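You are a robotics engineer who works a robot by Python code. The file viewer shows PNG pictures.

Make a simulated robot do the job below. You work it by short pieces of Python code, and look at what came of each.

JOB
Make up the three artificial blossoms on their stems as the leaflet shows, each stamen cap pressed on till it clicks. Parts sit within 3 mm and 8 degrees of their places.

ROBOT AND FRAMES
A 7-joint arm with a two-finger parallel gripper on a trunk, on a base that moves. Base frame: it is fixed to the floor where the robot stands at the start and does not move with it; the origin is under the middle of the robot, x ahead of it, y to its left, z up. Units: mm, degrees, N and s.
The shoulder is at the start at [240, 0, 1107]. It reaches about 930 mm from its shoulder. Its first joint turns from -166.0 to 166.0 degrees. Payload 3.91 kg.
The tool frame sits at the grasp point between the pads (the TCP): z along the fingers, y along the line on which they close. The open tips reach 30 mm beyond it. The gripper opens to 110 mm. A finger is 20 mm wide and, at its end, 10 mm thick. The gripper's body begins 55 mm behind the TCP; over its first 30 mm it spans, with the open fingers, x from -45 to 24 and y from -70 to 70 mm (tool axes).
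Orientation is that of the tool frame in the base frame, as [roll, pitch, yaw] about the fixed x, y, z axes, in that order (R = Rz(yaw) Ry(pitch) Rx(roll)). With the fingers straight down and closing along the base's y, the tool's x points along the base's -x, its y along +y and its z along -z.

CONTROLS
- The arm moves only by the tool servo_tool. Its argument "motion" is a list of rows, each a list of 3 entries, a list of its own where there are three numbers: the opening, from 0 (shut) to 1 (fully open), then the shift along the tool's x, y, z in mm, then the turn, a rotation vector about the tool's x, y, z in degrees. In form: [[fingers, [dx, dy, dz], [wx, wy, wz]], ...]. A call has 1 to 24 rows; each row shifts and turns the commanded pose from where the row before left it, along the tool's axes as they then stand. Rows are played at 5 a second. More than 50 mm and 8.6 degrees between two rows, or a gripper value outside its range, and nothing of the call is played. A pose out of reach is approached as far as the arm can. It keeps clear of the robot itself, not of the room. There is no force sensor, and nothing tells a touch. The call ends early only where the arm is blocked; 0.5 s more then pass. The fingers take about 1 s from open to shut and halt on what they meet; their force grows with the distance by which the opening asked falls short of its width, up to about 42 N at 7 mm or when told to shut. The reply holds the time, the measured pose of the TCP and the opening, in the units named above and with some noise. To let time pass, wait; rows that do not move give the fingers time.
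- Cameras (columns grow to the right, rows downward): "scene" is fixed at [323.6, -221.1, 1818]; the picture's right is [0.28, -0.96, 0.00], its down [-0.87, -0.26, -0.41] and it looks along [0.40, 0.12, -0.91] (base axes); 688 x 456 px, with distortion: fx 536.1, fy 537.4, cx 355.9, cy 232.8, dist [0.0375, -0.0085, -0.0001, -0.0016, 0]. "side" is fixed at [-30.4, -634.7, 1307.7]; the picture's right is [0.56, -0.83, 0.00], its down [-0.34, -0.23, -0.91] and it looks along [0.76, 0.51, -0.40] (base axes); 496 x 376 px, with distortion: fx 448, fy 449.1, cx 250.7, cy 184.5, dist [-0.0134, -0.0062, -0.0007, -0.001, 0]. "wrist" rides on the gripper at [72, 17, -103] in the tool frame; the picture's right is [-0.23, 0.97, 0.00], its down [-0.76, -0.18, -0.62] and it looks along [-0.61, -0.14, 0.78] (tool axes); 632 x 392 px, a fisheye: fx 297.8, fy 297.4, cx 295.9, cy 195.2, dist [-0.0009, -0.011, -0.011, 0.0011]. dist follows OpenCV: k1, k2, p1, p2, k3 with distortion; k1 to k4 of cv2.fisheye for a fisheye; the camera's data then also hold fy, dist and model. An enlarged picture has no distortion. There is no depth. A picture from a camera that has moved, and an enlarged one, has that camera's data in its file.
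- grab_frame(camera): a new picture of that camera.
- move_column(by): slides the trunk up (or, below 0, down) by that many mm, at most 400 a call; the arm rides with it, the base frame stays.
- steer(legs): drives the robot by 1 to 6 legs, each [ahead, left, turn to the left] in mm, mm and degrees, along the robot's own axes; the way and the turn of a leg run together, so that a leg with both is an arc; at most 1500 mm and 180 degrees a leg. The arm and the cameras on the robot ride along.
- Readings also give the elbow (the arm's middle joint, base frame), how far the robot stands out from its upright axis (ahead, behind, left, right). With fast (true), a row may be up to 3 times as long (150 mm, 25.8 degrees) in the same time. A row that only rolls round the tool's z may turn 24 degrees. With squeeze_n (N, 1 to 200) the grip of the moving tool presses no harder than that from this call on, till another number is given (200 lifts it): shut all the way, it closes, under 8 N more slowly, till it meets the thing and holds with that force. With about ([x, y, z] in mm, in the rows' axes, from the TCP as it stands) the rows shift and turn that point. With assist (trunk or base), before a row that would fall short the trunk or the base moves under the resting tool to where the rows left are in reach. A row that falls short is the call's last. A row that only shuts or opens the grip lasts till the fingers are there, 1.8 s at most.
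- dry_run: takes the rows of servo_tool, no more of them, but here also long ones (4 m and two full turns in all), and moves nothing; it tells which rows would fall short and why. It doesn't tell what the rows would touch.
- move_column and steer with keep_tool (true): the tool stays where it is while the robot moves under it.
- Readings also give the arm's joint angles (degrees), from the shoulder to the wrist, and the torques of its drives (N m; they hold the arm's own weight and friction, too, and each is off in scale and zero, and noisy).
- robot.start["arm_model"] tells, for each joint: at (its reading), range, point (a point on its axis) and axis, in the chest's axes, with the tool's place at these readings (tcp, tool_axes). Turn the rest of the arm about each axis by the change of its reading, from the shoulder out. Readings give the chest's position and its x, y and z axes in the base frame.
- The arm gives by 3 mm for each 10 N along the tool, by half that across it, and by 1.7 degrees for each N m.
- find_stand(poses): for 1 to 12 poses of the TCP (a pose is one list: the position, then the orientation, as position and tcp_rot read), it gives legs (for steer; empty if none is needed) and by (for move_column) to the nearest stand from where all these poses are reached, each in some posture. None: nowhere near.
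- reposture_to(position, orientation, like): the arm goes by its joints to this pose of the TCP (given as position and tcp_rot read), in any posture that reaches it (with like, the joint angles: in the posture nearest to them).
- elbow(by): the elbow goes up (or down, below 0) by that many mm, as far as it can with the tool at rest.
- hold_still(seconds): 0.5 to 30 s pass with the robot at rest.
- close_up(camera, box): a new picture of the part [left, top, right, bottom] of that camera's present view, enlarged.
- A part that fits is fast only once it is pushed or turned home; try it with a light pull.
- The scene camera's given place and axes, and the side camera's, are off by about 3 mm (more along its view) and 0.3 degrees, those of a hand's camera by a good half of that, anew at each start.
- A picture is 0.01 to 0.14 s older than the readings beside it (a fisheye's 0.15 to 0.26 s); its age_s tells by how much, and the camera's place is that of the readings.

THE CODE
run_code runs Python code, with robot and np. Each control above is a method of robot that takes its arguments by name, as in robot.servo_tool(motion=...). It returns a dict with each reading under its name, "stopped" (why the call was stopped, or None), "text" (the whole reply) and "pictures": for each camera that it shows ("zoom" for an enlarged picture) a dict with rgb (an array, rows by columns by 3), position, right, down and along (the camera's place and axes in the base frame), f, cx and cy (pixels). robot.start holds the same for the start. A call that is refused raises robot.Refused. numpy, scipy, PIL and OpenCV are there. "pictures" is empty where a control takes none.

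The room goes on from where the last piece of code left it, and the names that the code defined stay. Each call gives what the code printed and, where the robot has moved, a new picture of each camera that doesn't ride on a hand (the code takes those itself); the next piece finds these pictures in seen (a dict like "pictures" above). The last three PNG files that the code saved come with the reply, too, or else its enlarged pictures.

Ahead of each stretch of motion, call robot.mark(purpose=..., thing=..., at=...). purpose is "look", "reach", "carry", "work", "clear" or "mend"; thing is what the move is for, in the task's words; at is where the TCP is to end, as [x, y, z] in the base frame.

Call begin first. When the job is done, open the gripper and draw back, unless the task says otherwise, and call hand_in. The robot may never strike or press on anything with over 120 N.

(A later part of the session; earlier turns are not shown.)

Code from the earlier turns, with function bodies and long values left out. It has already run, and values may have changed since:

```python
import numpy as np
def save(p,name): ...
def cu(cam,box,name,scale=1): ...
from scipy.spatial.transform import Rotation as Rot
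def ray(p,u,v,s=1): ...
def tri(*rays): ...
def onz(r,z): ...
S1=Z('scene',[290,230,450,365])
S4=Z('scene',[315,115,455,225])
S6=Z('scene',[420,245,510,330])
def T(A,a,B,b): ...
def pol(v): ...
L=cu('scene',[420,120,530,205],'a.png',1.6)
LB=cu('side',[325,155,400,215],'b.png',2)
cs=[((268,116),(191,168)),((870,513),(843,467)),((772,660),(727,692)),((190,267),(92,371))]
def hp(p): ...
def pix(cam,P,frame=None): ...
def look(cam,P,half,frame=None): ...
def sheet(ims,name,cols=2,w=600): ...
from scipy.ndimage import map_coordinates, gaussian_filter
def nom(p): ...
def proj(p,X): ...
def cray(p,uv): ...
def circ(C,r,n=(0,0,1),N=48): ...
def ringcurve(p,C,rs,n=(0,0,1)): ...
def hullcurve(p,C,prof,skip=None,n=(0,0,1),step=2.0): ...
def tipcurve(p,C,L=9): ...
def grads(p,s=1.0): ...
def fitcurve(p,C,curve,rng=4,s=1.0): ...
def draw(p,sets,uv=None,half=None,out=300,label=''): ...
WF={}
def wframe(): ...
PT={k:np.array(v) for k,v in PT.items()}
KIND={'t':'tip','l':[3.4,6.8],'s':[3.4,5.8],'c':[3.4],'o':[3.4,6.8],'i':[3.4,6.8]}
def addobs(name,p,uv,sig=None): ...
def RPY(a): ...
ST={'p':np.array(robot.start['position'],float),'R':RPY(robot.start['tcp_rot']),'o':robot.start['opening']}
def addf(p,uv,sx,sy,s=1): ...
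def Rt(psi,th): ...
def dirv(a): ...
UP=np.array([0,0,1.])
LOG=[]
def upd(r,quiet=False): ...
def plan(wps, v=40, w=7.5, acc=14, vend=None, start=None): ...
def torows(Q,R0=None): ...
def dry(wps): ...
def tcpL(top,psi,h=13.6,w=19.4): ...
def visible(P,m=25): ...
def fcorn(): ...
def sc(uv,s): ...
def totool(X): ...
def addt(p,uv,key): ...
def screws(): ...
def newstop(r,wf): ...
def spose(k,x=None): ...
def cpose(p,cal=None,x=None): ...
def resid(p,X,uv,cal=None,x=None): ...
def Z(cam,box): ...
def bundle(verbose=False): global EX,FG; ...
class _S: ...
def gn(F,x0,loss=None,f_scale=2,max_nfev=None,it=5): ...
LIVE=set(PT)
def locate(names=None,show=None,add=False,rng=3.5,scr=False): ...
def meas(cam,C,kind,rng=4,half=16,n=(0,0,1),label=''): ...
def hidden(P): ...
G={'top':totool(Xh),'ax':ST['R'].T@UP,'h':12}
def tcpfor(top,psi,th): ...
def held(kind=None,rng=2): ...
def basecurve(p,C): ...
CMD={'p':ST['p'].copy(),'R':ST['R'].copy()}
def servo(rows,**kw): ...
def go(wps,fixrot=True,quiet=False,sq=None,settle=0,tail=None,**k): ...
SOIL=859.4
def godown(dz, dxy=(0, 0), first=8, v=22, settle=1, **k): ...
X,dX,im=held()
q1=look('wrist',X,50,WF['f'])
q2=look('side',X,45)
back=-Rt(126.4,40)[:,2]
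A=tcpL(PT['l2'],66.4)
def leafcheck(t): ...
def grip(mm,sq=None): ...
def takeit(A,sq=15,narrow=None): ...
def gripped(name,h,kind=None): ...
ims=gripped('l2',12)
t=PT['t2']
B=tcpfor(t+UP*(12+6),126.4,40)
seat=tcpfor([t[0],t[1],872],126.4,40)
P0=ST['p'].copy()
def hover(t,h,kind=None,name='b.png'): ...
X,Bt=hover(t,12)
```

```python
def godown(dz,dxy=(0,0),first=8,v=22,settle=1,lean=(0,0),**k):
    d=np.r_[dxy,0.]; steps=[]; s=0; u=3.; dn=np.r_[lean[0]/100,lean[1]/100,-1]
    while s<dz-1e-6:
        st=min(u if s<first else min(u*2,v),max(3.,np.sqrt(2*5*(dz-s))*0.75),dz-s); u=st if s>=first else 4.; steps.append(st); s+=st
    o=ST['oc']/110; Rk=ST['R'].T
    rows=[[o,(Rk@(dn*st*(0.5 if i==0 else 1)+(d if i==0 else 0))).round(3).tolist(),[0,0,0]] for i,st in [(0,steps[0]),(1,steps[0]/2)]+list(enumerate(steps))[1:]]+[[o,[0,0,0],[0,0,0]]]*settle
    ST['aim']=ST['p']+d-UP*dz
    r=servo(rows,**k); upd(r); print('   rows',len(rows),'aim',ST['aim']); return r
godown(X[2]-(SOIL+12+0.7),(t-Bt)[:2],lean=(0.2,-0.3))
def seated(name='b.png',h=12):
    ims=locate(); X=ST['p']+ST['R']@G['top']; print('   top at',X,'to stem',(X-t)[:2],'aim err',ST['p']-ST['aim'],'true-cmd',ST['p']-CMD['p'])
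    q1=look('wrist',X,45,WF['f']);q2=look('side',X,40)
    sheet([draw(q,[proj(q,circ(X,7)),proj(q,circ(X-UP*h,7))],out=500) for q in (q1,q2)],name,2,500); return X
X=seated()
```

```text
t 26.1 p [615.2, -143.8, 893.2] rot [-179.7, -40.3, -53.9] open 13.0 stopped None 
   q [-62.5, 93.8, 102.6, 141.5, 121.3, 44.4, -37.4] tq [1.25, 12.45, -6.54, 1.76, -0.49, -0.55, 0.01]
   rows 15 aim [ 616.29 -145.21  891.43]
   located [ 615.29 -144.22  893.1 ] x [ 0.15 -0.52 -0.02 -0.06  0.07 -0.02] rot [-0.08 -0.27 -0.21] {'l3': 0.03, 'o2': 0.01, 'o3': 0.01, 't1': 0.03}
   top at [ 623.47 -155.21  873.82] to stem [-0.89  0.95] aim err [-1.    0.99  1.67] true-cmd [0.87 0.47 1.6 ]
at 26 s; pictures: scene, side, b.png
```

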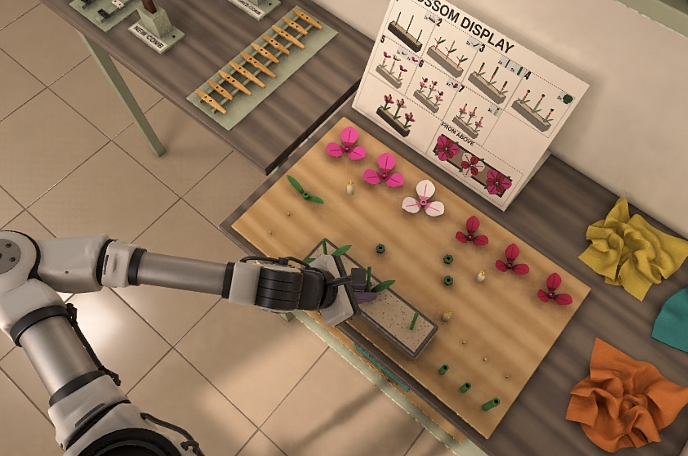

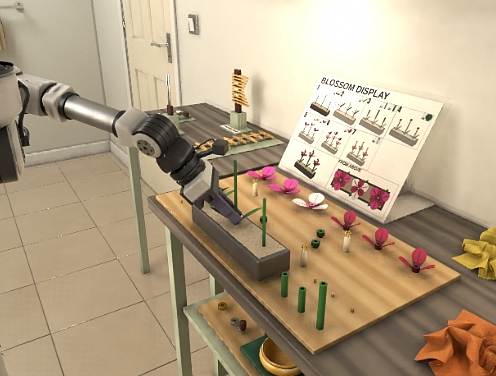

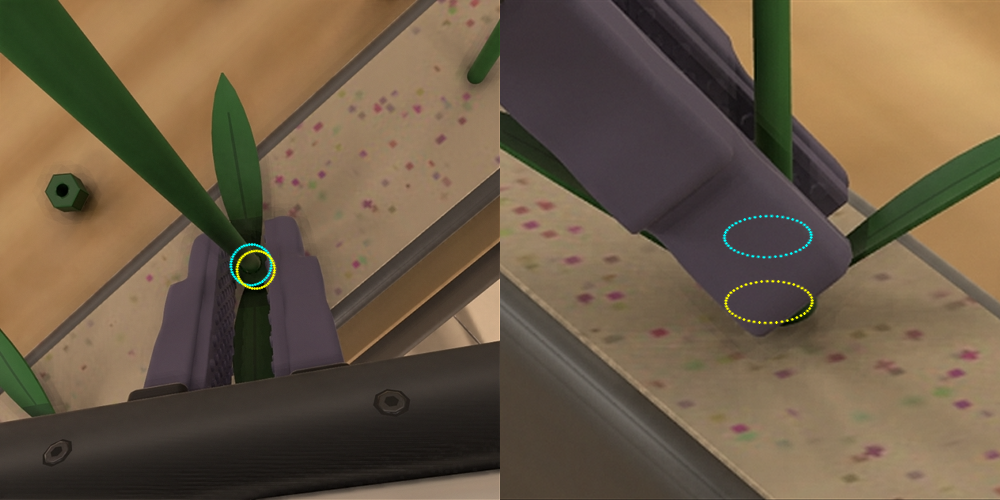

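```python
def setdown(d,op=27):
    keep=(ST['p']+d,ST['R'].copy()); o=ST['oc']/110
    r=servo([[o,(ST['R'].T@d).tolist(),[0,0,0]],[op/110,[0,0,0],[0,0,0]]]); upd(r); ST['oc']=op; ST['p'],ST['R']=keep
setdown(np.r_[(t-X)[:2]*0.7,-1.9])
P0=ST['p'].copy(); A=tcpL(PT['l3'],66.4); W1=P0+back*75+UP*75
robot.mark(purpose='reach',thing='leaf pair',at=A.round(1).tolist())
go([(P0+back*20,126.4,40,27,10),(W1,126.4,40,27,45),(A+UP*150+[-50,-20,0],75,40,27,70),(A+UP*45,66.4,40,27,25),(A+UP*7,66.4,40,27)],settle=1,vend=8)
ims=locate(add=True); print(ST['p']-ST['aim'],'true-cmd',ST['p']-CMD['p'])
sheet(ims,'a.png',6,200)
sheet(leafcheck(PT['t2']),'b.png')
```

```text
t 26.9 p [614.5, -143.2, 891.3] rot [-179.7, -40.2, -54.0] open 27.2 stopped None 
   q [-62.4, 93.6, 102.8, 141.5, 121.6, 44.5, -37.4] tq [0.44, 12.07, -7.31, 0.48, 0.33, -0.5, -0.07]
t 30.8 p [816.1, 43.9, 847.4] rot [179.5, -40.0, -113.2] open 27.2 stopped None 
   q [-45.0, 78.4, 88.0, 60.0, 61.6, 92.5, 98.8] tq [-0.37, 21.8, -7.45, 1.07, -0.75, 0.05, -0.06]
   rows 18 aim [816.16  42.86 847.54] read err [-0.06  1.04 -0.14]
   located [816.89  43.81 846.98] x [ 0.44  0.39 -0.68  0.04 -0.   -0.01] rot [0.17 0.31 0.04] {'l3': 0.0, 'o1': 0.02, 'o2': 0.03}
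[ 0.72  0.95 -0.56] true-cmd [0.97 2.2  1.47]
at 31 s; pictures: scene, side, a.png, b.png
```

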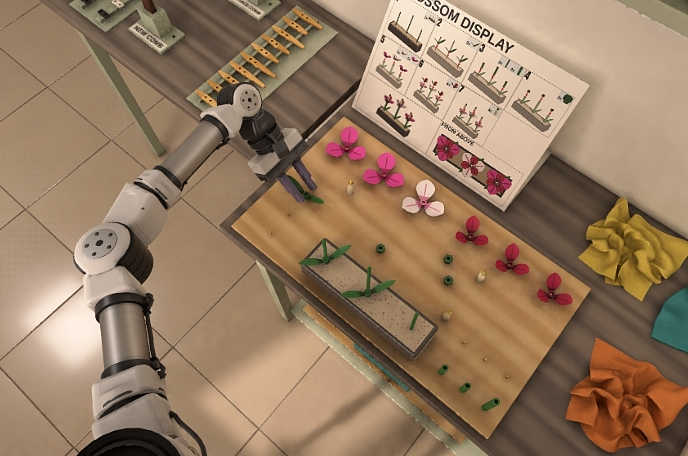

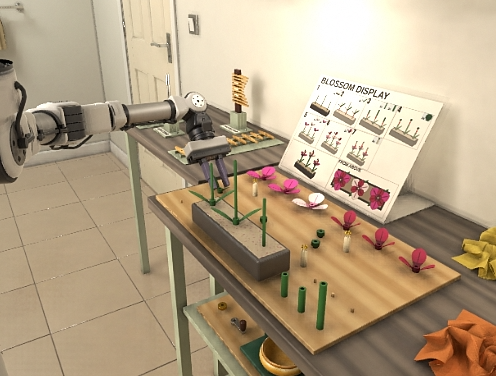

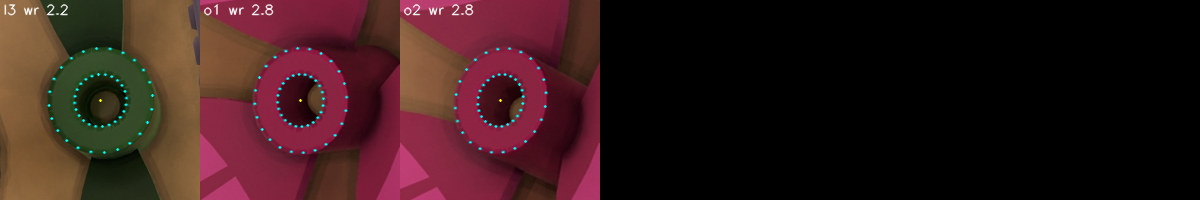

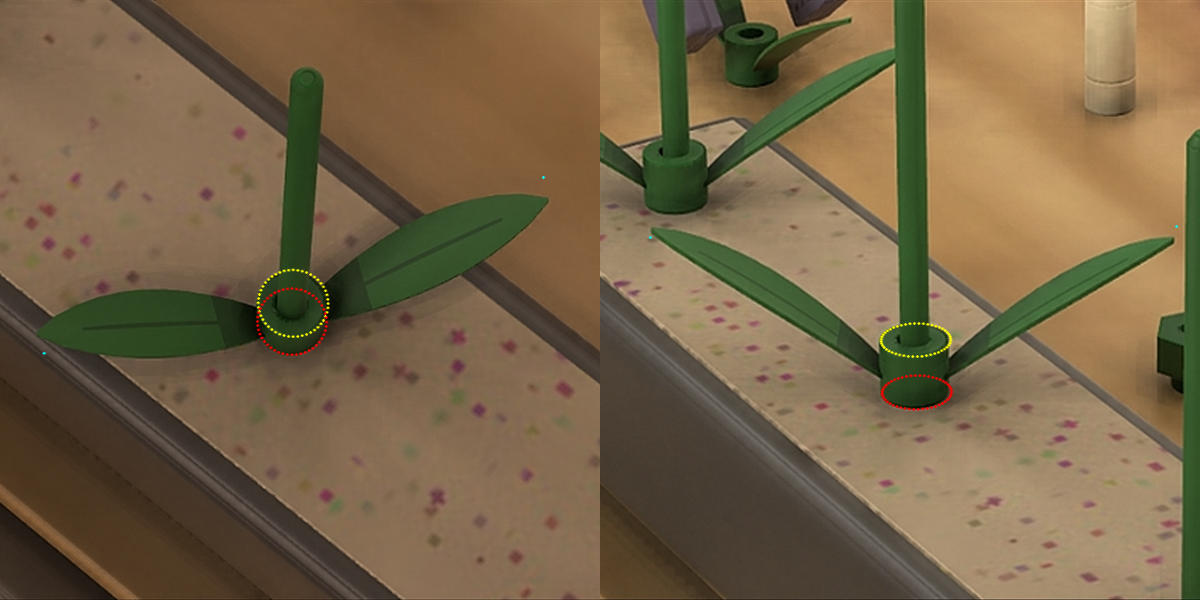

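```python
def leafang(t):
    top=np.r_[t[:2],SOIL+12]; q=look('scene',top+UP*10,60); im=q['rgb'].astype(float)
    g=(im[...,1]-im[...,0])/(im.sum(2)+1); g=gaussian_filter(g,0.7); out=[]
    for a0 in (126.4,-53.6):
        angs=np.arange(-20,20.1,.25); sc_=[]
        for da in angs:
            rr=np.linspace(25,48,12); X=np.array([top+dirv(a0+da)*r+UP*(24.3-(52.3-r)*0.66) for r in rr]); u=proj(q,X)
            sc_.append((map_coordinates(g,[u[:,1],u[:,0]],order=1)>0.03).mean())
        sc_=np.array(sc_); out.append(round(float((angs*sc_).sum()/sc_.sum()),1))
    return out
print(leafang(PT['t1']),leafang(PT['t2']))
takeit(A); ims=gripped('l3',12)
assert 12<ST['o']<15
t=PT['t3']; B=tcpfor(t+UP*(12+6),126.4,40); seat=tcpfor([t[0],t[1],872],126.4,40)
robot.mark(purpose='carry',thing='leaf pair',at=seat.round(1).tolist())
P0=ST['p'].copy()
go([(P0+UP*15,66.4,40,0,0),(P0+UP*215+[-25,-35,0],78,40,0,110),(B+UP*72+[5,5,0],126.4,40,0,45),(B,126.4,40,0)],settle=2,vend=8)
X,Bt=hover(t,12)
```

```text
[-0.4, 1.2] [-5.2, -4.1]
t 33.1 p [814.6, 43.1, 840.9] rot [179.5, -39.9, -113.3] open 13.2 stopped None 
   q [-45.2, 77.8, 88.3, 60.4, 62.0, 91.9, 98.9] tq [-0.19, 21.57, -7.7, 1.19, -0.79, 0.18, -0.06]
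   located [815.47  42.78 840.11] x [ 1.43 -0.16 -1.09  0.    0.02  0.04] rot [0.24 0.23 0.03] {'o1': 0.04, 'o2': 0.05}
   grasp err [-0.69 -0.08 -0.43]
   part moved [-0.52  0.41  0.  ] in tool [-2.12 -0.05 22.95]
t 37.2 p [574.0, -239.0, 995.6] rot [179.6, -40.0, -53.6] open 13.2 stopped None 
   q [-46.0, 103.6, 84.8, 143.6, 110.1, 55.3, -56.0] tq [0.16, 12.55, -7.54, -2.56, 0.33, -0.41, 0.03]
   rows 20 aim [ 575.23 -239.24  996.24] read err [-1.23  0.24 -0.64]
   located [ 573.52 -240.57  995.26] x [-0.15 -1.97 -0.7  -0.06  0.07 -0.01] rot [-0.2   0.35 -0.23] {'c2': 0.04, 'c3': 0.03, 'i1': 0.04, 'o1': 0.04, 'o2': 0.01, 'o3': 0.03, 's1': 0.04, 's2': 0.01, 's3': 0.01}
   aim err [-1.72 -1.33 -0.98] true-cmd [ 0.02 -0.84 -0.64]
   held [ 581.08 -251.13  976.3 ] slip [-0.1   0.07  0.  ] bottom to tip [-1.99 -1.38  5.01] axis [0.03 0.12]
at 37 s; pictures: scene, side, b.png
```

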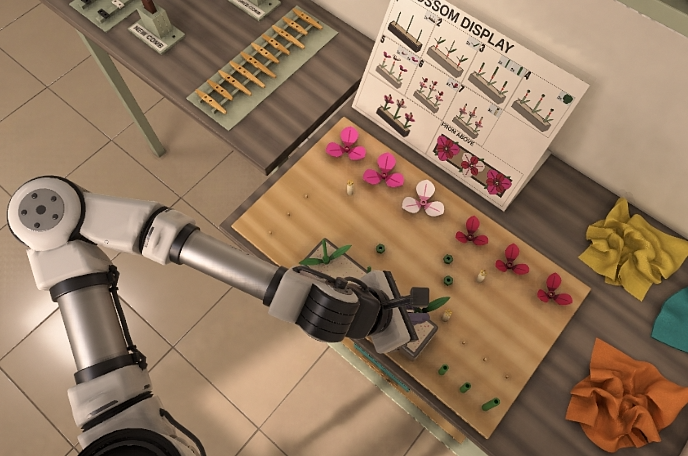

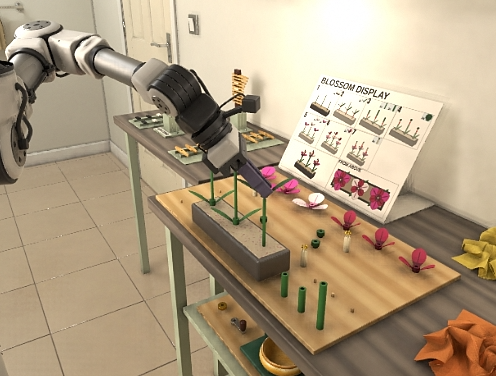

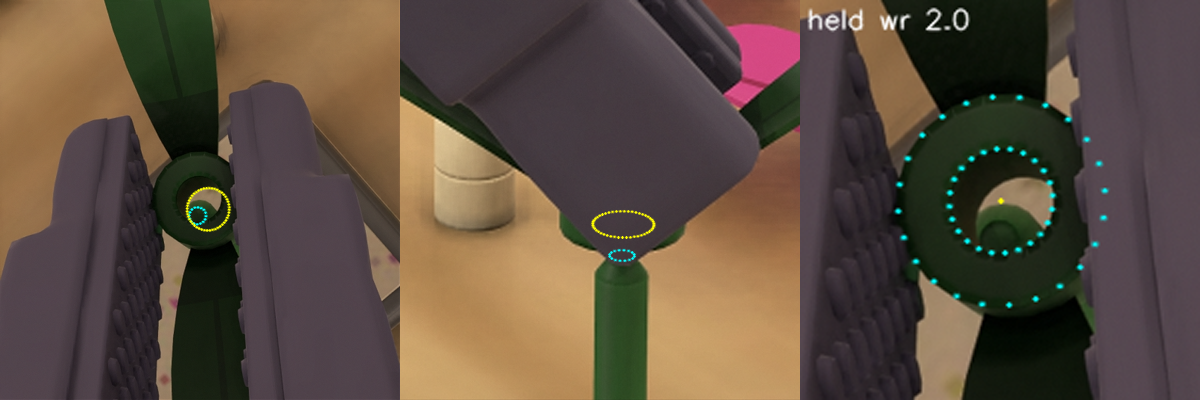

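```python
M=spose(0)[0]@RPY(robot.start['tcp_rot']).T@Rt(66.4,40)@RPY(LOG[0]['tcp_rot']).T@Rt(66.4,40)@spose(3)[0].T@Rt(126.4,40)@spose(4)[0].T
print('M',np.degrees(Rot.from_matrix(M).as_rotvec()),'cmd rot',np.degrees(Rot.from_matrix(M@CMD['R']@Rt(126.4,40).T).as_rotvec()))
def bladeang(top,cam='wrist',a0s=(-53.6,)):
    out=[]
    for a0 in a0s:
        q=look(cam,top+dirv(a0)*38+UP*15,25,WF['f'] if cam=='wrist' else None); im=q['rgb'].astype(float); g=gaussian_filter((im[...,1]-im[...,0])/(im.sum(2)+1),0.7)
        angs=np.arange(-20,20.1,.25); sc_=[]
        for da in angs:
            X=np.array([top+dirv(a0+da)*r+UP*(24.3-(52.3-r)*0.66) for r in np.linspace(30,48,12)]); u=proj(q,X); sc_.append((map_coordinates(g,[u[:,1],u[:,0]],order=1)>0.03).mean())
        sc_=np.array(sc_); out.append(round(float((angs*sc_).sum()/sc_.sum()),1))
    return out
print('heading',bladeang(X))
godown(X[2]-(SOIL+12+0.0),(t-Bt)[:2],lean=(0.3,-0.4),v=14)
X=seated(); print('heading',bladeang(X))
```

```text
M [0.1  0.03 0.29] cmd rot [-0.09 -0.03  0.02]
heading [-0.4]
t 40.3 p [575.4, -239.5, 891.6] rot [179.8, -40.2, -53.3] open 13.2 stopped None 
   q [-43.3, 92.9, 103.7, 143.0, 134.3, 54.9, -61.0] tq [-0.29, 12.85, -7.29, -0.75, 0.84, 0.2, -0.03]
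   rows 14 aim [ 575.5  -239.19  890.35]
   located [ 575.85 -239.05  891.07] x [ 0.31  0.11 -1.05 -0.02  0.46 -0.4 ] rot [-0.22  0.4  -0.28] {'c2': 0.03, 'c3': 0.03, 's1': 0.04, 's2': 0.04, 't3': 0.02}
   top at [ 583.39 -249.62  872.11] to stem [0.33 0.16] aim err [0.35 0.15 0.72] true-cmd [-0.69 -0.29  0.06]
heading [-0.2]
at 40 s; pictures: scene, side, b.png
```

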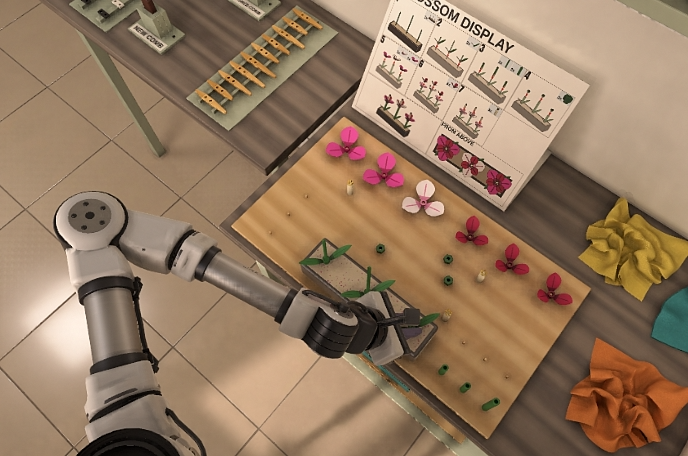

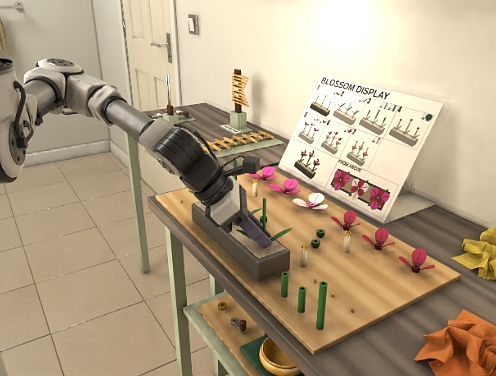

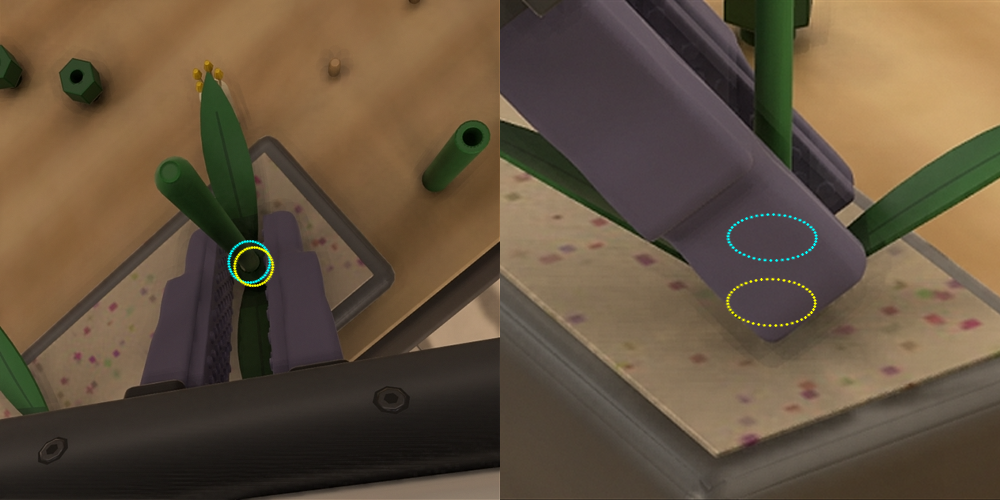

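```python
from scipy.spatial import cKDTree
CMD['R']=M@CMD['R']; CMD['p']=ST['p'].copy(); SIG=np.array([.7,.7,.7,.15,.15,.15]); BOARD=809.1
def cyl(top,r,h): return np.vstack([circ(np.array(top)-UP*z,r,N=12) for z in np.linspace(0,h,max(2,int(h/3)))])
def blade(top,a,kind):
    prof={'l':([7,15,25,35,45,52],[3,6,7.7,7.3,4.5,0],[-6,-1,6,13,20,24.3]),'o':([7,14.6,24,31,38,45,49.3],[5,12.7,18.5,20,18,10,0],[-4.5,0,5,7.5,9.5,10.5,11]),'i':([7,12.6,20,26,32,37.3],[4,9.3,13.5,14.5,11.5,0],[-4,2,8.5,13.5,17.5,20])}[kind]
    rr=np.linspace(prof[0][0],prof[0][-1],16)
    return np.array([np.array(top)+dirv(a)*r+dirv(a+90)*s*np.interp(r,prof[0],prof[1])+UP*np.interp(r,prof[0],prof[2]) for r in rr for s in np.linspace(-1,1,9)])
def part(kind,top,a=0,h=None):
    if kind=='l': return np.vstack([cyl(top,7,12)]+[blade(top,a+k*180,'l') for k in range(2)])
    if kind in 'oi': return np.vstack([cyl(top,7,10)]+[blade(top,a+k*120,kind) for k in range(3)])
    if kind=='s': return cyl(top,6,h)
    if kind=='c': return cyl(top,10,14)
    if kind=='k': return cyl(top,6.5,50)
PT['c1']=onz(cray(S1,sc((606,96),1.6)),PT['c2'][2])
KP={'k1':onz(cray(S4,sc((320,513),1.6)),BOARD),'k2':onz(cray(S6,sc((668,302),1.6)),BOARD),'k3':onz(cray(S6,sc((379,632),1.6)),BOARD)}; print(PT['c1'],KP)
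uu,vv=dirv(-113.6),dirv(-23.6)
OB={'planter':np.array([np.r_[PT['t2'][:2],SOIL]+uu*a+vv*b for a in np.linspace(-141,141,70) for b in np.linspace(-38,38,20)])}
for i in '123':
    OB['t'+i]=cyl(PT['t'+i],3,PT['t'+i][2]-SOIL); OB['l'+i]=part('l',np.r_[PT['t'+i][:2],SOIL+12],126.4); OB['s'+i]=part('s',PT['s'+i],h=85 if i=='3' else 45)
    OB['c'+i]=part('c',PT['c'+i]); OB['o'+i]=part('o',PT['o'+i],6.4); OB['i'+i]=part('i',PT['i'+i],6.4); OB['k'+i]=part('k',KP['k'+i]+UP*50)
lc=[T(L,a,LB,b) for a,b in cs]; e1=(lc[1]-lc[0]);e1/=np.linalg.norm(e1);e2=(lc[0]-lc[3]);e2/=np.linalg.norm(e2)
OB['leaflet']=np.array([lc[2]+e1*a+e2*b for a in np.linspace(-380,35,60) for b in np.linspace(-25,240,40)])
def boxd(X,lo,hi): return np.linalg.norm(np.maximum(np.maximum(np.array(lo)-X,X-np.array(hi)),0),axis=1)
def check(wps,heldpts=None,wid=None,skip=(),start=None,lim=18,**k):
    Q=plan(wps,start=start,**k); Q=np.vstack([Q[i]+(Q[i+1]-Q[i])*s for i in range(len(Q)-1) for s in (0,.25,.5,.75)]+[Q[-1]]); res={}
    for n,X in OB.items():
        if n in skip: continue
        tr=cKDTree(X) if heldpts is not None else None
        for j,q in enumerate(Q):
            R=Rt(q[3],q[4]); Y=(X-q[:3])@R; o=(wid or q[5])/2; Ya=Y.copy(); Ya[:,1]=np.abs(Y[:,1])
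            d={'fin':min(boxd(Ya,[-10,o,5],[10,o+10,30]).min(),boxd(Ya,[-11,o,-55],[11,o+16,5]).min()),'body':min(boxd(Y,[-45,-25,-110],[24,25,-55]).min(),boxd(Y,[-25,-60,-110],[25,60,-55]).min(),boxd(Y,[-50,-50,-260],[50,50,-110]).min()),'cam':boxd(Y,[55,0,-135],[100,36,-90]).min()}
            if tr is not None: d['held']=tr.query(heldpts@R.T+q[:3])[0].min()
            for c_,v_ in d.items():
                if v_<res.get((n,c_),(lim,0))[0]: res[(n,c_)]=(round(float(v_),1),round(j/(len(Q)-1),2))
    print('   near:',res); return res
def go(wps,quiet=False,sq=None,settle=0,tail=None,**k):
    Q=plan(wps,**k); rows=torows(Q,CMD['R']); kw={} if sq is None else {'squeeze_n':sq}
    rows+=[[rows[-1][0],[0,0,0],[0,0,0]]]*settle
    for i in range(0,len(rows),24):
        r=servo(rows[i:i+24],**kw); upd(r,quiet)
        if r['stopped']: print('STOPPED',r['text']); break
    ST.update(psi=Q[-1,3],th=Q[-1,4],oc=Q[-1,5],aim=Q[-1,:3].copy())
    print('   rows',len(rows),'aim',Q[-1,:3],'read err',ST['p']-Q[-1,:3])
    return r
def tcpS(name,low): return np.r_[PT[name][:2],BOARD+low+29.4]+dirv(126.4)*13.6
P0=ST['p'].copy(); A=tcpS('s1',20); W1=P0+back*55+UP*70
wps=[(P0+back*20,126.4,40,27,10),(W1,126.4,40,27,40),(A+UP*125,126.4,40,27,50),(A+UP*7,126.4,40,27)]
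check(wps,start=(P0,126.4,40,27)); dry(wps)
```

```text
[ 735.57 -152.33  823.11] {'k1': array([845.93, -56.26, 809.1 ]), 'k2': array([ 728.49, -357.35,  809.1 ]), 'k3': array([ 632.74, -309.48,  809.1 ])}
   near: {('planter', 'fin'): (2.3, 0.0), ('s1', 'fin'): (7.5, 0.86), ('s2', 'fin'): (15.2, 0.93), ('t3', 'fin'): (10.0, 0.16), ('l3', 'fin'): (6.0, 0.07)}
would fall short: row 2, 3 (row 2: joint 4 at its end (1 is at the shoulder); short by 63.0 mm and 0.0 degrees; another posture of the arm reaches the last pose; with assist the robot looks for a place from which the rows are in reach)
at 40 s; pictures: scene, side
```

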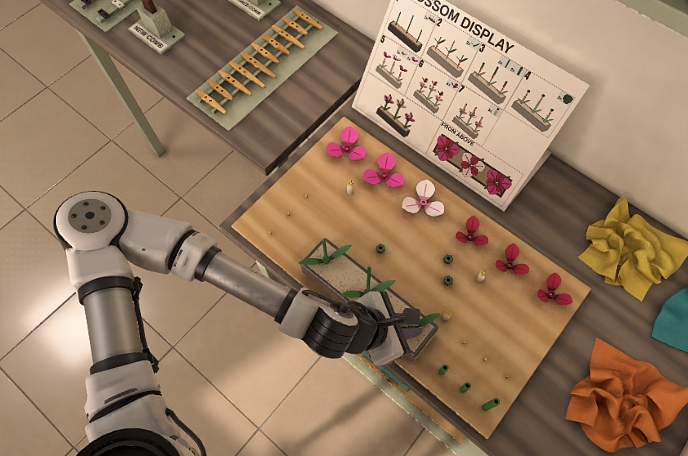

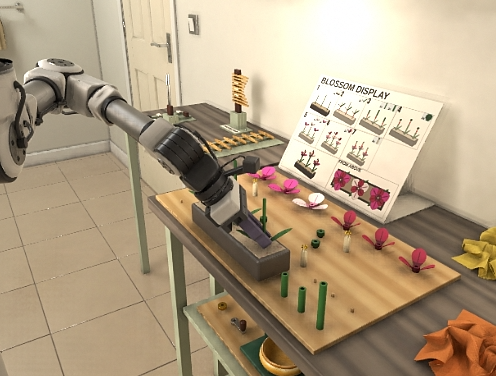

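```python
PS=36.4
A=PT['s1']+UP*12
wps=[(P0+UP*30,126.4,37,27,10),(P0+UP*135,126.4,18,27,30),(A+UP*130+[8,10,0],62,4,27,45),(A+UP*30,PS,0,27,15),(A+UP*7,PS,0,27)]
check(wps,start=(P0,126.4,40,27)); dry(wps+[(PT['s3']+UP*12,PS,0,27),(PT['t2']+UP*130,PS,0,27),(PT['t1']-UP*30,PS,0,27),(PT['c1']+UP*20,PS,0,27),(PT['o1']+UP*20+dirv(6.4)*31,6.4,0,27),(PT['i3']+UP*20+dirv(6.4)*31,6.4,0,27),(PT['t3']+UP*20,-23.6,0,27)]); print(len(plan(wps)))
cu('scene',[553,86,583,108],'a.png',1.3); cu('side',[414,105,440,125],'b.png',1.8);
```

```text
near: {('planter', 'fin'): (2.3, 0.0), ('s1', 'fin'): (7.5, 0.95), ('t3', 'fin'): (10.0, 0.2), ('l3', 'fin'): (6.0, 0.05)}
would fall short: row 10, 11 (row 10: the arm is stretched; short by 18.0 mm and 2.0 degrees; another posture of the arm reaches the last pose; with assist the robot looks for a place from which the rows are in reach)
20
a.png 15.66 times; it has an f, cx and cy of its own (452, 688, 3)
b.png 15.51 times; it has an f, cx and cy of its own (375, 496, 3)
at 40 s; pictures: scene, side, a.png, b.png
```

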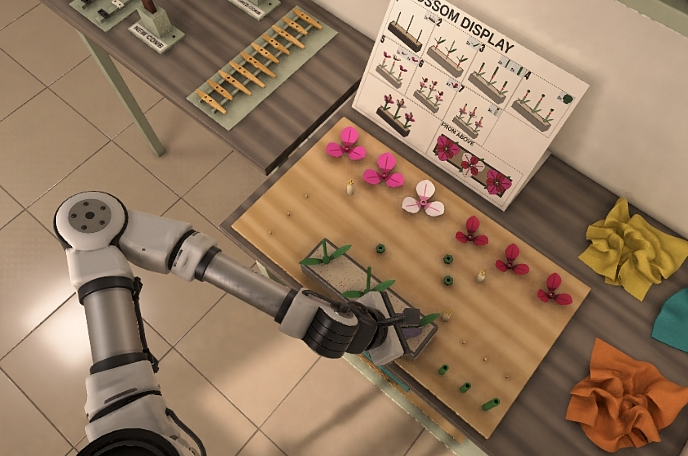

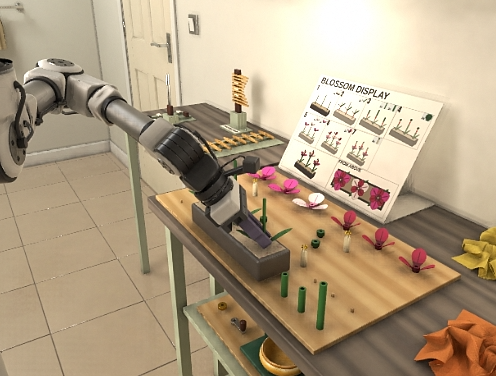

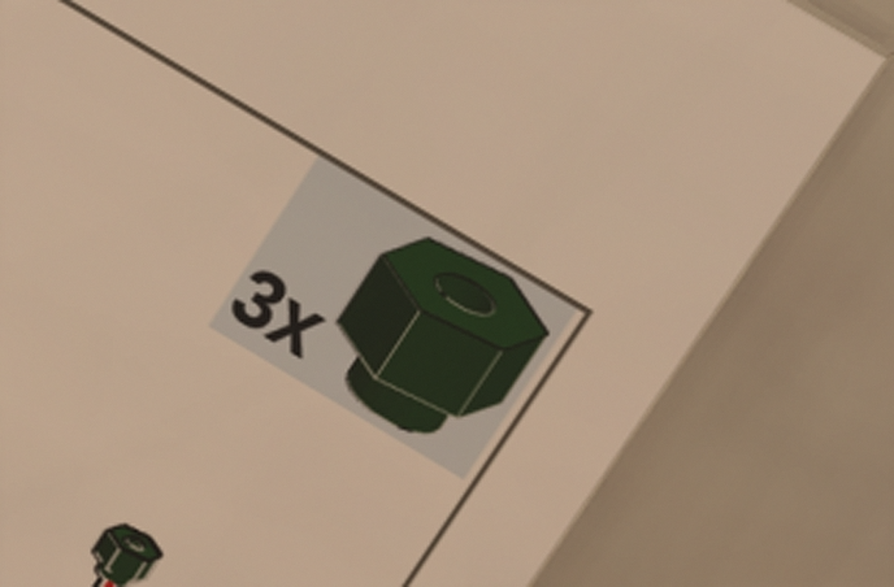

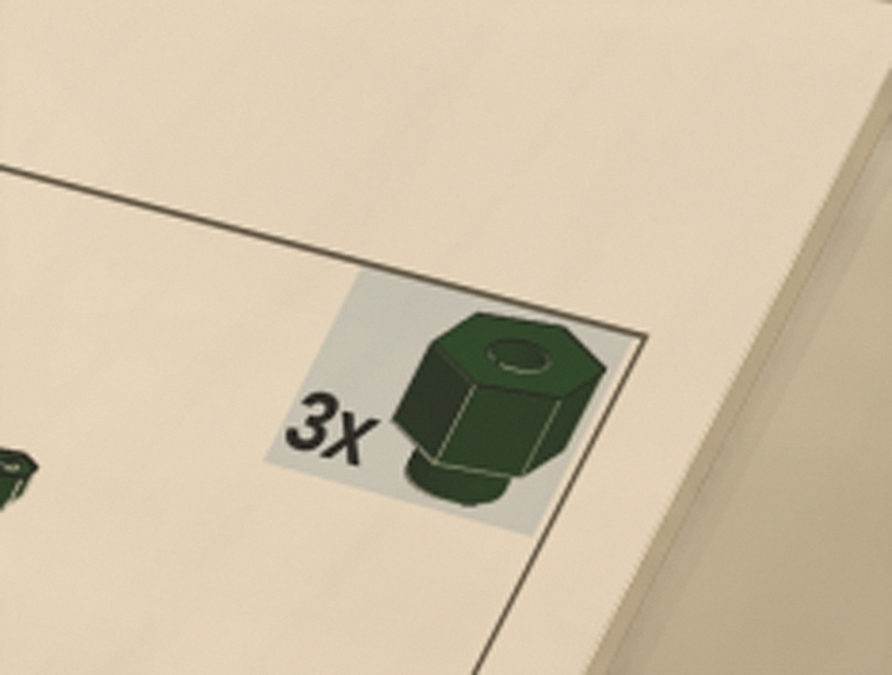

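```python
robot.mark(purpose='clear',thing='leaf pair',at=(P0+UP*135).round(1).tolist())
grip(27)
robot.mark(purpose='reach',thing='short sleeve',at=A.round(1).tolist())
go(wps,settle=1,vend=8)
ims=locate(add=True,show='a.png'); print(ST['p']-ST['aim'],'true-cmd',ST['p']-CMD['p'])
save(WF['f'],'b.png'); print([leafang(PT['t'+i]) for i in '123'])
```

```text
t 41.1 p [576.3, -238.1, 890.3] rot [179.8, -40.2, -53.3] open 27.4 stopped None 
   q [-43.4, 92.9, 103.7, 142.8, 134.2, 54.7, -60.8] tq [0.39, 12.84, -7.56, 0.82, 0.51, -0.26, -0.06]
t 45.5 p [534.0, -322.9, 873.2] rot [-179.9, -0.1, -143.8] open 27.4 stopped None 
   q [-9.9, 96.3, 98.3, 116.6, 87.9, 79.7, 37.7] tq [0.45, 15.56, -8.46, -0.95, -0.07, -0.05, -0.07]
   rows 21 aim [ 533.47 -324.4   873.42] read err [ 0.53  1.5  -0.22]
   located [ 534.22 -324.49  874.27] x [ 0.03 -0.6   0.82  0.09  0.18  0.03] rot [ 0.01  0.23 -0.21] {'i3': 0.01, 's1': 0.02, 's2': 0.02, 's3': 0.01}
[ 0.75 -0.09  0.85] true-cmd [ 0.75 -0.09  0.85]
code36:9: RuntimeWarning: invalid value encountered in scalar divide
  sc_=np.array(sc_); out.append(round(float((angs*sc_).sum()/sc_.sum()),1))
[[1.2, nan], [-5.4, nan], [-1.5, nan]]
at 46 s; pictures: scene, side, a.png, b.png
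```

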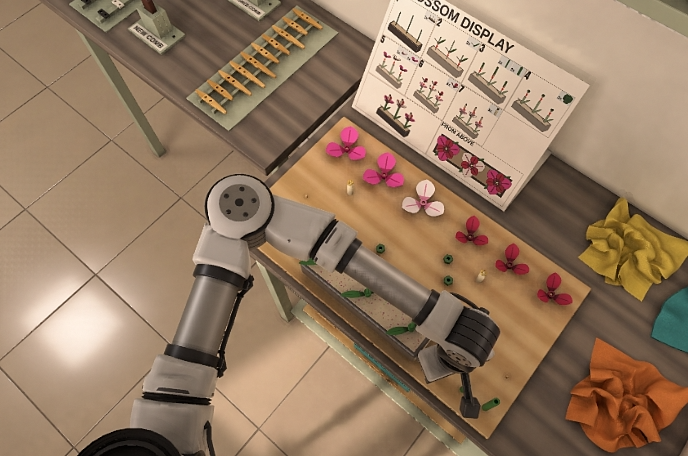

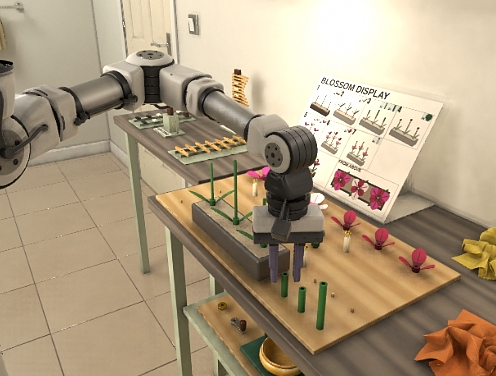

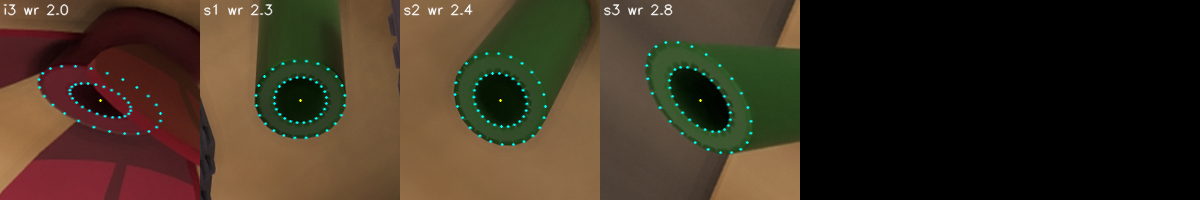

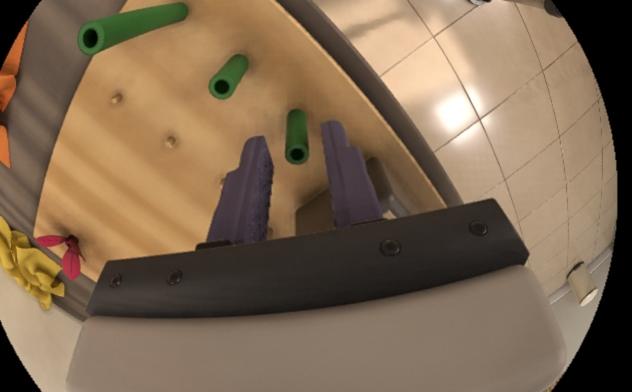

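```python
def heldcloud(name): return (OB[name]-ST['p'])@ST['R']
def botcurve(r,L=12): return lambda p,C: hullcurve(p,C,[(0,r),(L,r)],1)
def hover(t,h,kind=None,name='b.png',rb=None,rng=2):
    ims=locate([n for n in sorted(LIVE) if PT[n] is not t],add=True); print('   aim err',ST['p']-ST['aim'],'true-cmd',ST['p']-CMD['p'])
    X,dX,im=held(kind,rng); G['top']=totool(X); n=ST['R']@G['ax']; Bt=X-n*h; print('   held',X,'slip',dX,'bottom to tip',Bt-t,'axis',np.degrees(n[:2])); ex=[im]
    if rb:
        rs=[]
        for cam in ('wrist','side'):
            p,uv,im=meas(cam,Bt,botcurve(rb[0],rb[1]),rng=2,label='bottom'); rs.append(cray(p,uv)); ex.append(im)
        B2,e_=tri(*rs); print('   bottom seen, to tip',B2-t,e_)
    q1=look('wrist',t,20,WF['f']);q2=look('side',t+UP*8,22)
    sheet([draw(q,[proj(q,circ(t,1.4,N=16)),proj(q,circ(Bt,rb[0] if rb else 3.4))],out=300) for q in (q1,q2)]+ex,name,5,300)
    return (X,Bt,B2) if rb else (X,Bt)
takeit(A); ims=gripped('s1',45); HP=heldcloud('s1'); OB.pop('s1')
assert 10<ST['o']<13
t=PT['t3']; B=tcpfor(t+UP*(45+6),PS,0); seat=tcpfor([t[0],t[1],SOIL+57],PS,0)
P0=ST['p'].copy(); wps=[(P0+UP*15,PS,0,0,0),(np.r_[P0[:2],B[2]+22],PS,0,0,50),(B+UP*22,PS,0,0,18),(B,PS,0,0)]
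check(wps,HP,12)
robot.mark(purpose='carry',thing='short sleeve',at=seat.round(1).tolist())
go(wps,settle=2,vend=8)
X,Bt,B2=hover(t,45,KIND['s'],rb=(6,12))
```

```text
t 48.1 p [534.1, -323.3, 867.5] rot [-179.9, -0.1, -143.7] open 10.8 stopped None 
   q [-9.8, 95.9, 99.1, 116.5, 88.6, 79.2, 37.6] tq [0.34, 15.81, -8.53, -0.92, -0.12, 0.02, 0.01]
   located [ 534.26 -324.81  866.72] x [ 0.2  -1.13 -1.22  0.07  0.15  0.02] rot [-0.07  0.2  -0.11] {'i3': 0.01, 's2': 0.02, 's3': 0.01}
   grasp err [ 0.79 -0.4   0.3 ]
   part moved [ 0.44 -0.77  0.  ] in tool [ 0.45 -0.1  12.3 ]
   near: {('t3', 'held'): (6.4, 1.0)}
t 50.8 p [583.0, -248.2, 1023.6] rot [-179.9, -0.1, -143.7] open 10.7 stopped None 
   q [-24.5, 104.0, 79.7, 116.1, 72.8, 92.7, 50.4] tq [0.53, 15.32, -8.29, -2.84, -0.16, 0.02, -0.04]
   rows 13 aim [ 583.37 -249.43 1022.6 ] read err [-0.37  1.23  1.  ]
   located [ 583.88 -249.27 1023.06] x [ 0.91 -1.19 -0.59  0.09  0.05  0.01] rot [-0.02  0.1  -0.17] {'c2': 0.04, 'c3': 0.02, 'i1': 0.03, 'i2': 0.02, 'i3': 0.01}
   aim err [0.51 0.15 0.45] true-cmd [ 2.01 -0.33  1.61]
   held [ 583.52 -249.61 1010.75] slip [-0.03  0.02  0.  ] bottom to tip [0.53 0.21 6.45] axis [-0.1  -0.05]
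   bottom seen, to tip [0.3  0.25 6.47] [0.04, 0.04]
at 51 s; pictures: scene, side, b.png
```

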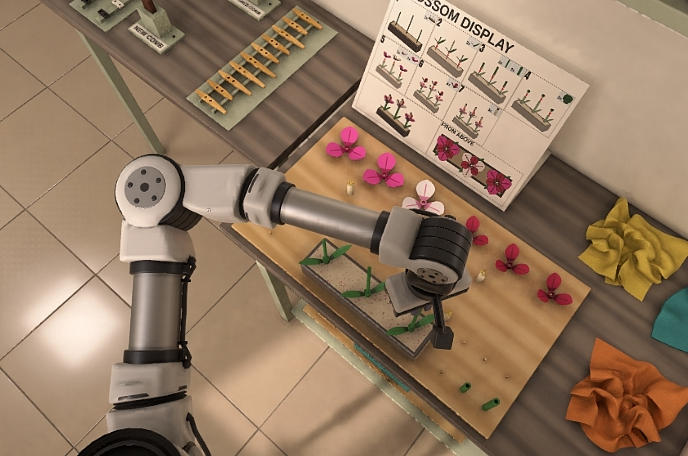

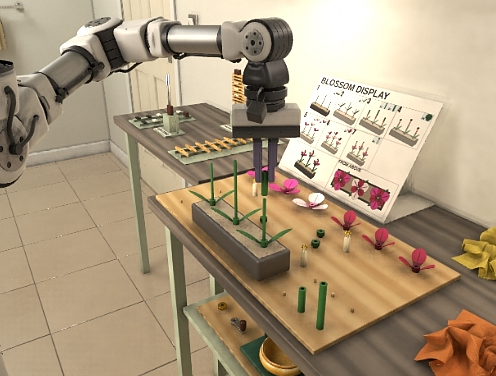

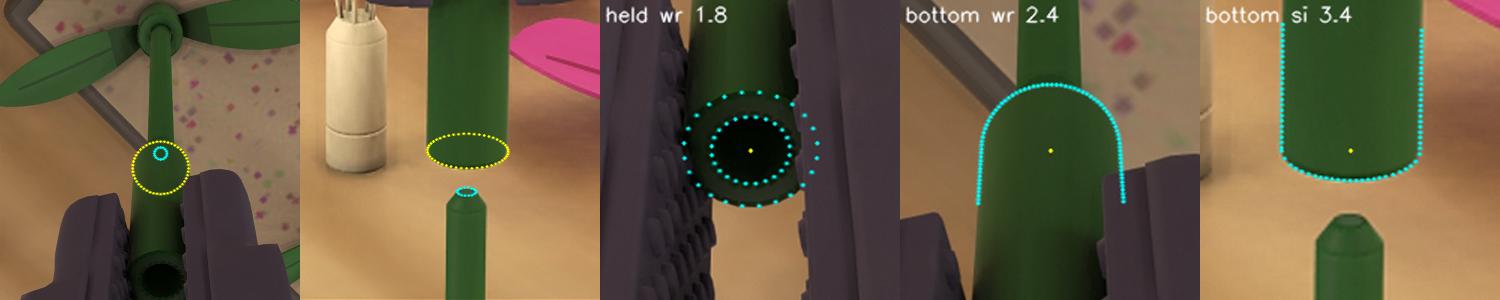

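```python
godown(X[2]-(SOIL+57+0.5),(t-B2)[:2],v=16)
X=seated(h=45)
```

```text
t 53.5 p [582.5, -249.5, 928.9] rot [-179.9, -0.1, -143.7] open 10.6 stopped None 
   q [-24.0, 97.9, 90.4, 119.3, 83.2, 85.7, 48.7] tq [0.46, 14.71, -7.95, -1.42, -0.13, -0.09, 0.02]
   rows 13 aim [ 583.58 -249.53  929.2 ]
   located [ 583.1  -249.77  928.67] x [ 0.74 -0.71  0.02  0.09  0.03 -0.03] rot [-0.01  0.08 -0.17] {'c2': 0.01, 'c3': 0.04, 'i2': 0.05, 'i3': 0.02}
   top at [ 582.75 -250.1   916.36] to stem [-0.32 -0.32] aim err [-0.48 -0.24 -0.54] true-cmd [ 1.38 -0.6   1.08]
at 54 s; pictures: scene, side, b.png
```

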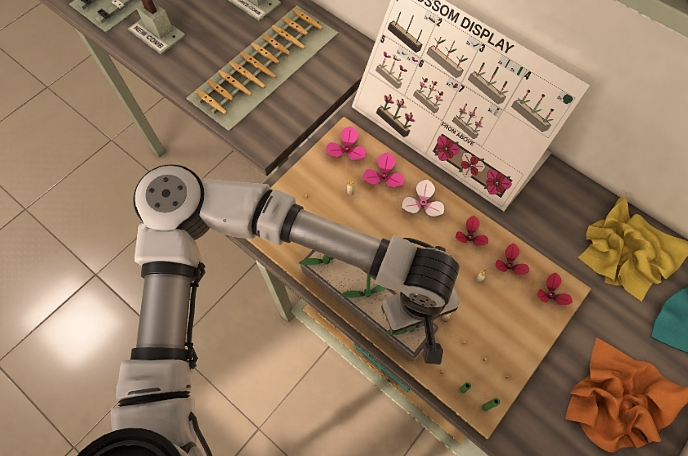

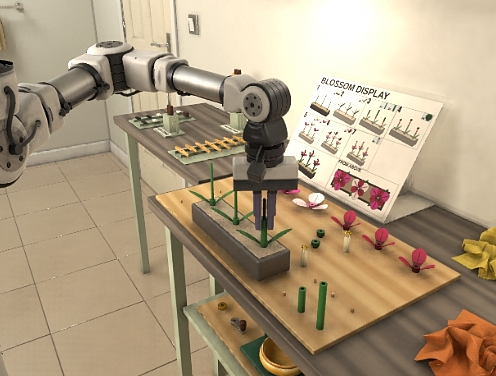

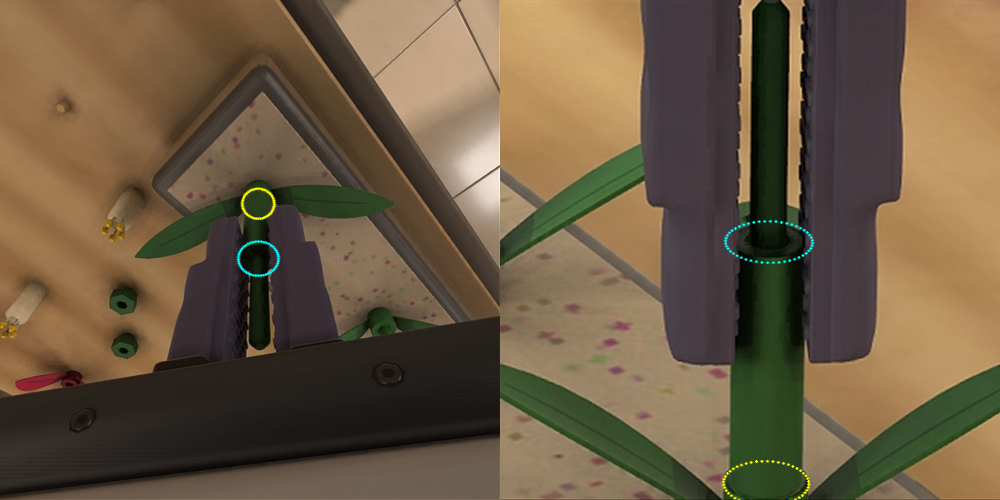

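```python
def release(name,cloud,thing,to,op=27):
    robot.mark(purpose='clear',thing=thing,at=np.round(to,1).tolist()); OB[name]=cloud; grip(op)
def reach(wps,thing,A,lim=4,**k):
    res=check(wps); assert min([v[0] for v in res.values()]+[99])>=lim,'too near'
    robot.mark(purpose='reach',thing=thing,at=np.round(A,1).tolist()); go(wps,settle=1,vend=8,**k)
    locate(add=True,show='a.png'); print('   aim err',ST['p']-ST['aim'],'true-cmd',ST['p']-CMD['p'])
def carry(wps,thing,seat,wid,lim=4,skip=(),**k):
    res=check(wps,HP,wid,skip=skip); assert min([v[0] for v in res.values()]+[99])>=lim,'too near'
    robot.mark(purpose='carry',thing=thing,at=np.round(seat,1).tolist()); go(wps,settle=2,vend=8,**k)
P0=ST['p'].copy(); A=PT['s3']+UP*5; W1=P0-dirv(PS)*35+UP*30
release('s1',part('s',np.r_[t[:2],SOIL+57],h=45),'short sleeve',W1)
reach([(W1,PS,0,27,20),(A+UP*55,PS,0,27,25),(A+UP*7,PS,0,27)],'long sleeve',A)
assert np.linalg.norm(ST['p']-ST['aim'])<3.5
takeit(A); ims=gripped('s3',85); HP=heldcloud('s3'); OB.pop('s3')
assert 10<ST['o']<13
t=PT['t2']; B=tcpfor(t+UP*(85+6),PS,0); seat=tcpfor([t[0],t[1],SOIL+97],PS,0)
P0=ST['p'].copy(); wps=[(P0+UP*15,PS,0,0,0),(np.r_[P0[:2]+[10,25],B[2]-5],PS,0,0,110),(B+UP*25,PS,0,0,20),(B,PS,0,0)]
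carry(wps,'long sleeve',seat,12)
X,Bt,B2=hover(t,85,KIND['s'],rb=(6,12))
```

```text
t 54.3 p [582.5, -249.5, 928.9] rot [-179.9, -0.1, -143.7] open 26.4 stopped None 
   q [-24.0, 98.0, 90.4, 119.3, 83.2, 85.7, 48.7] tq [0.22, 15.03, -8.5, -1.41, -0.1, 0.0, -0.03]
   near: {('t3', 'fin'): (10.5, 0.14), ('s3', 'fin'): (7.5, 0.86), ('s1', 'fin'): (7.5, 0.0)}
t 56.7 p [494.3, -412.0, 906.3] rot [-179.9, -0.1, -143.7] open 26.4 stopped None 
   q [4.9, 96.5, 94.4, 107.1, 85.0, 83.8, 32.2] tq [-0.08, 16.67, -8.9, -0.93, -0.06, -0.1, 0.03]
   rows 11 aim [ 494.67 -412.63  906.51] read err [-0.37  0.63 -0.21]
   located [ 493.98 -413.94  905.96] x [-0.19 -1.81 -0.31 -0.01  0.   -0.  ] rot [-0.1   0.02 -0.11] {'s3': 0.01}
   aim err [-0.69 -1.3  -0.55] true-cmd [ 0.69 -1.9   0.52]
t 58.9 p [495.6, -410.9, 899.8] rot [-179.9, -0.1, -143.7] open 10.8 stopped None 
   q [4.7, 96.1, 95.0, 107.3, 85.6, 83.3, 32.2] tq [0.33, 17.01, -8.76, -1.06, -0.1, 0.02, -0.03]
   located [ 495.32 -411.01  899.51] x [0. 0. 0. 0. 0. 0.] rot [-0.08  0.03 -0.11] {}
   grasp err [0.65 1.62 0.  ]
   part moved [-0.07  1.14  0.  ] in tool [0.86 0.04 5.  ]
   near: {('t2', 'held'): (6.3, 1.0)}
t 62.4 p [624.8, -153.8, 1095.2] rot [-179.9, -0.1, -143.8] open 10.5 stopped None 
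   q [-37.6, 104.6, 69.3, 112.7, 68.0, 102.6, 63.4] tq [0.57, 14.36, -7.84, -3.26, -0.03, -0.03, -0.01]
   rows 17 aim [ 625.08 -155.68 1095.43] read err [-0.28  1.88 -0.23]
   located [ 624.65 -154.82 1096.4 ] x [-0.18 -0.58  0.62  0.11  0.1   0.05] rot [ 0.03  0.1  -0.19] {'c2': 0.04, 'c3': 0.03, 'i1': 0.04, 'i2': 0.02, 'i3': 0.01, 'o3': 0.04, 't1': 0.01}
   aim err [-0.43  0.85  0.97] true-cmd [0.91 0.56 1.49]
   held [ 623.95 -155.3  1091.4 ] slip [ 0.03 -0.    0.  ] bottom to tip [-0.51  1.01  6.97] axis [ 0.07 -0.1 ]
   bottom seen, to tip [-0.26  0.93  6.27] [0.03, 0.03]
at 62 s; pictures: scene, side, a.png, b.png
```

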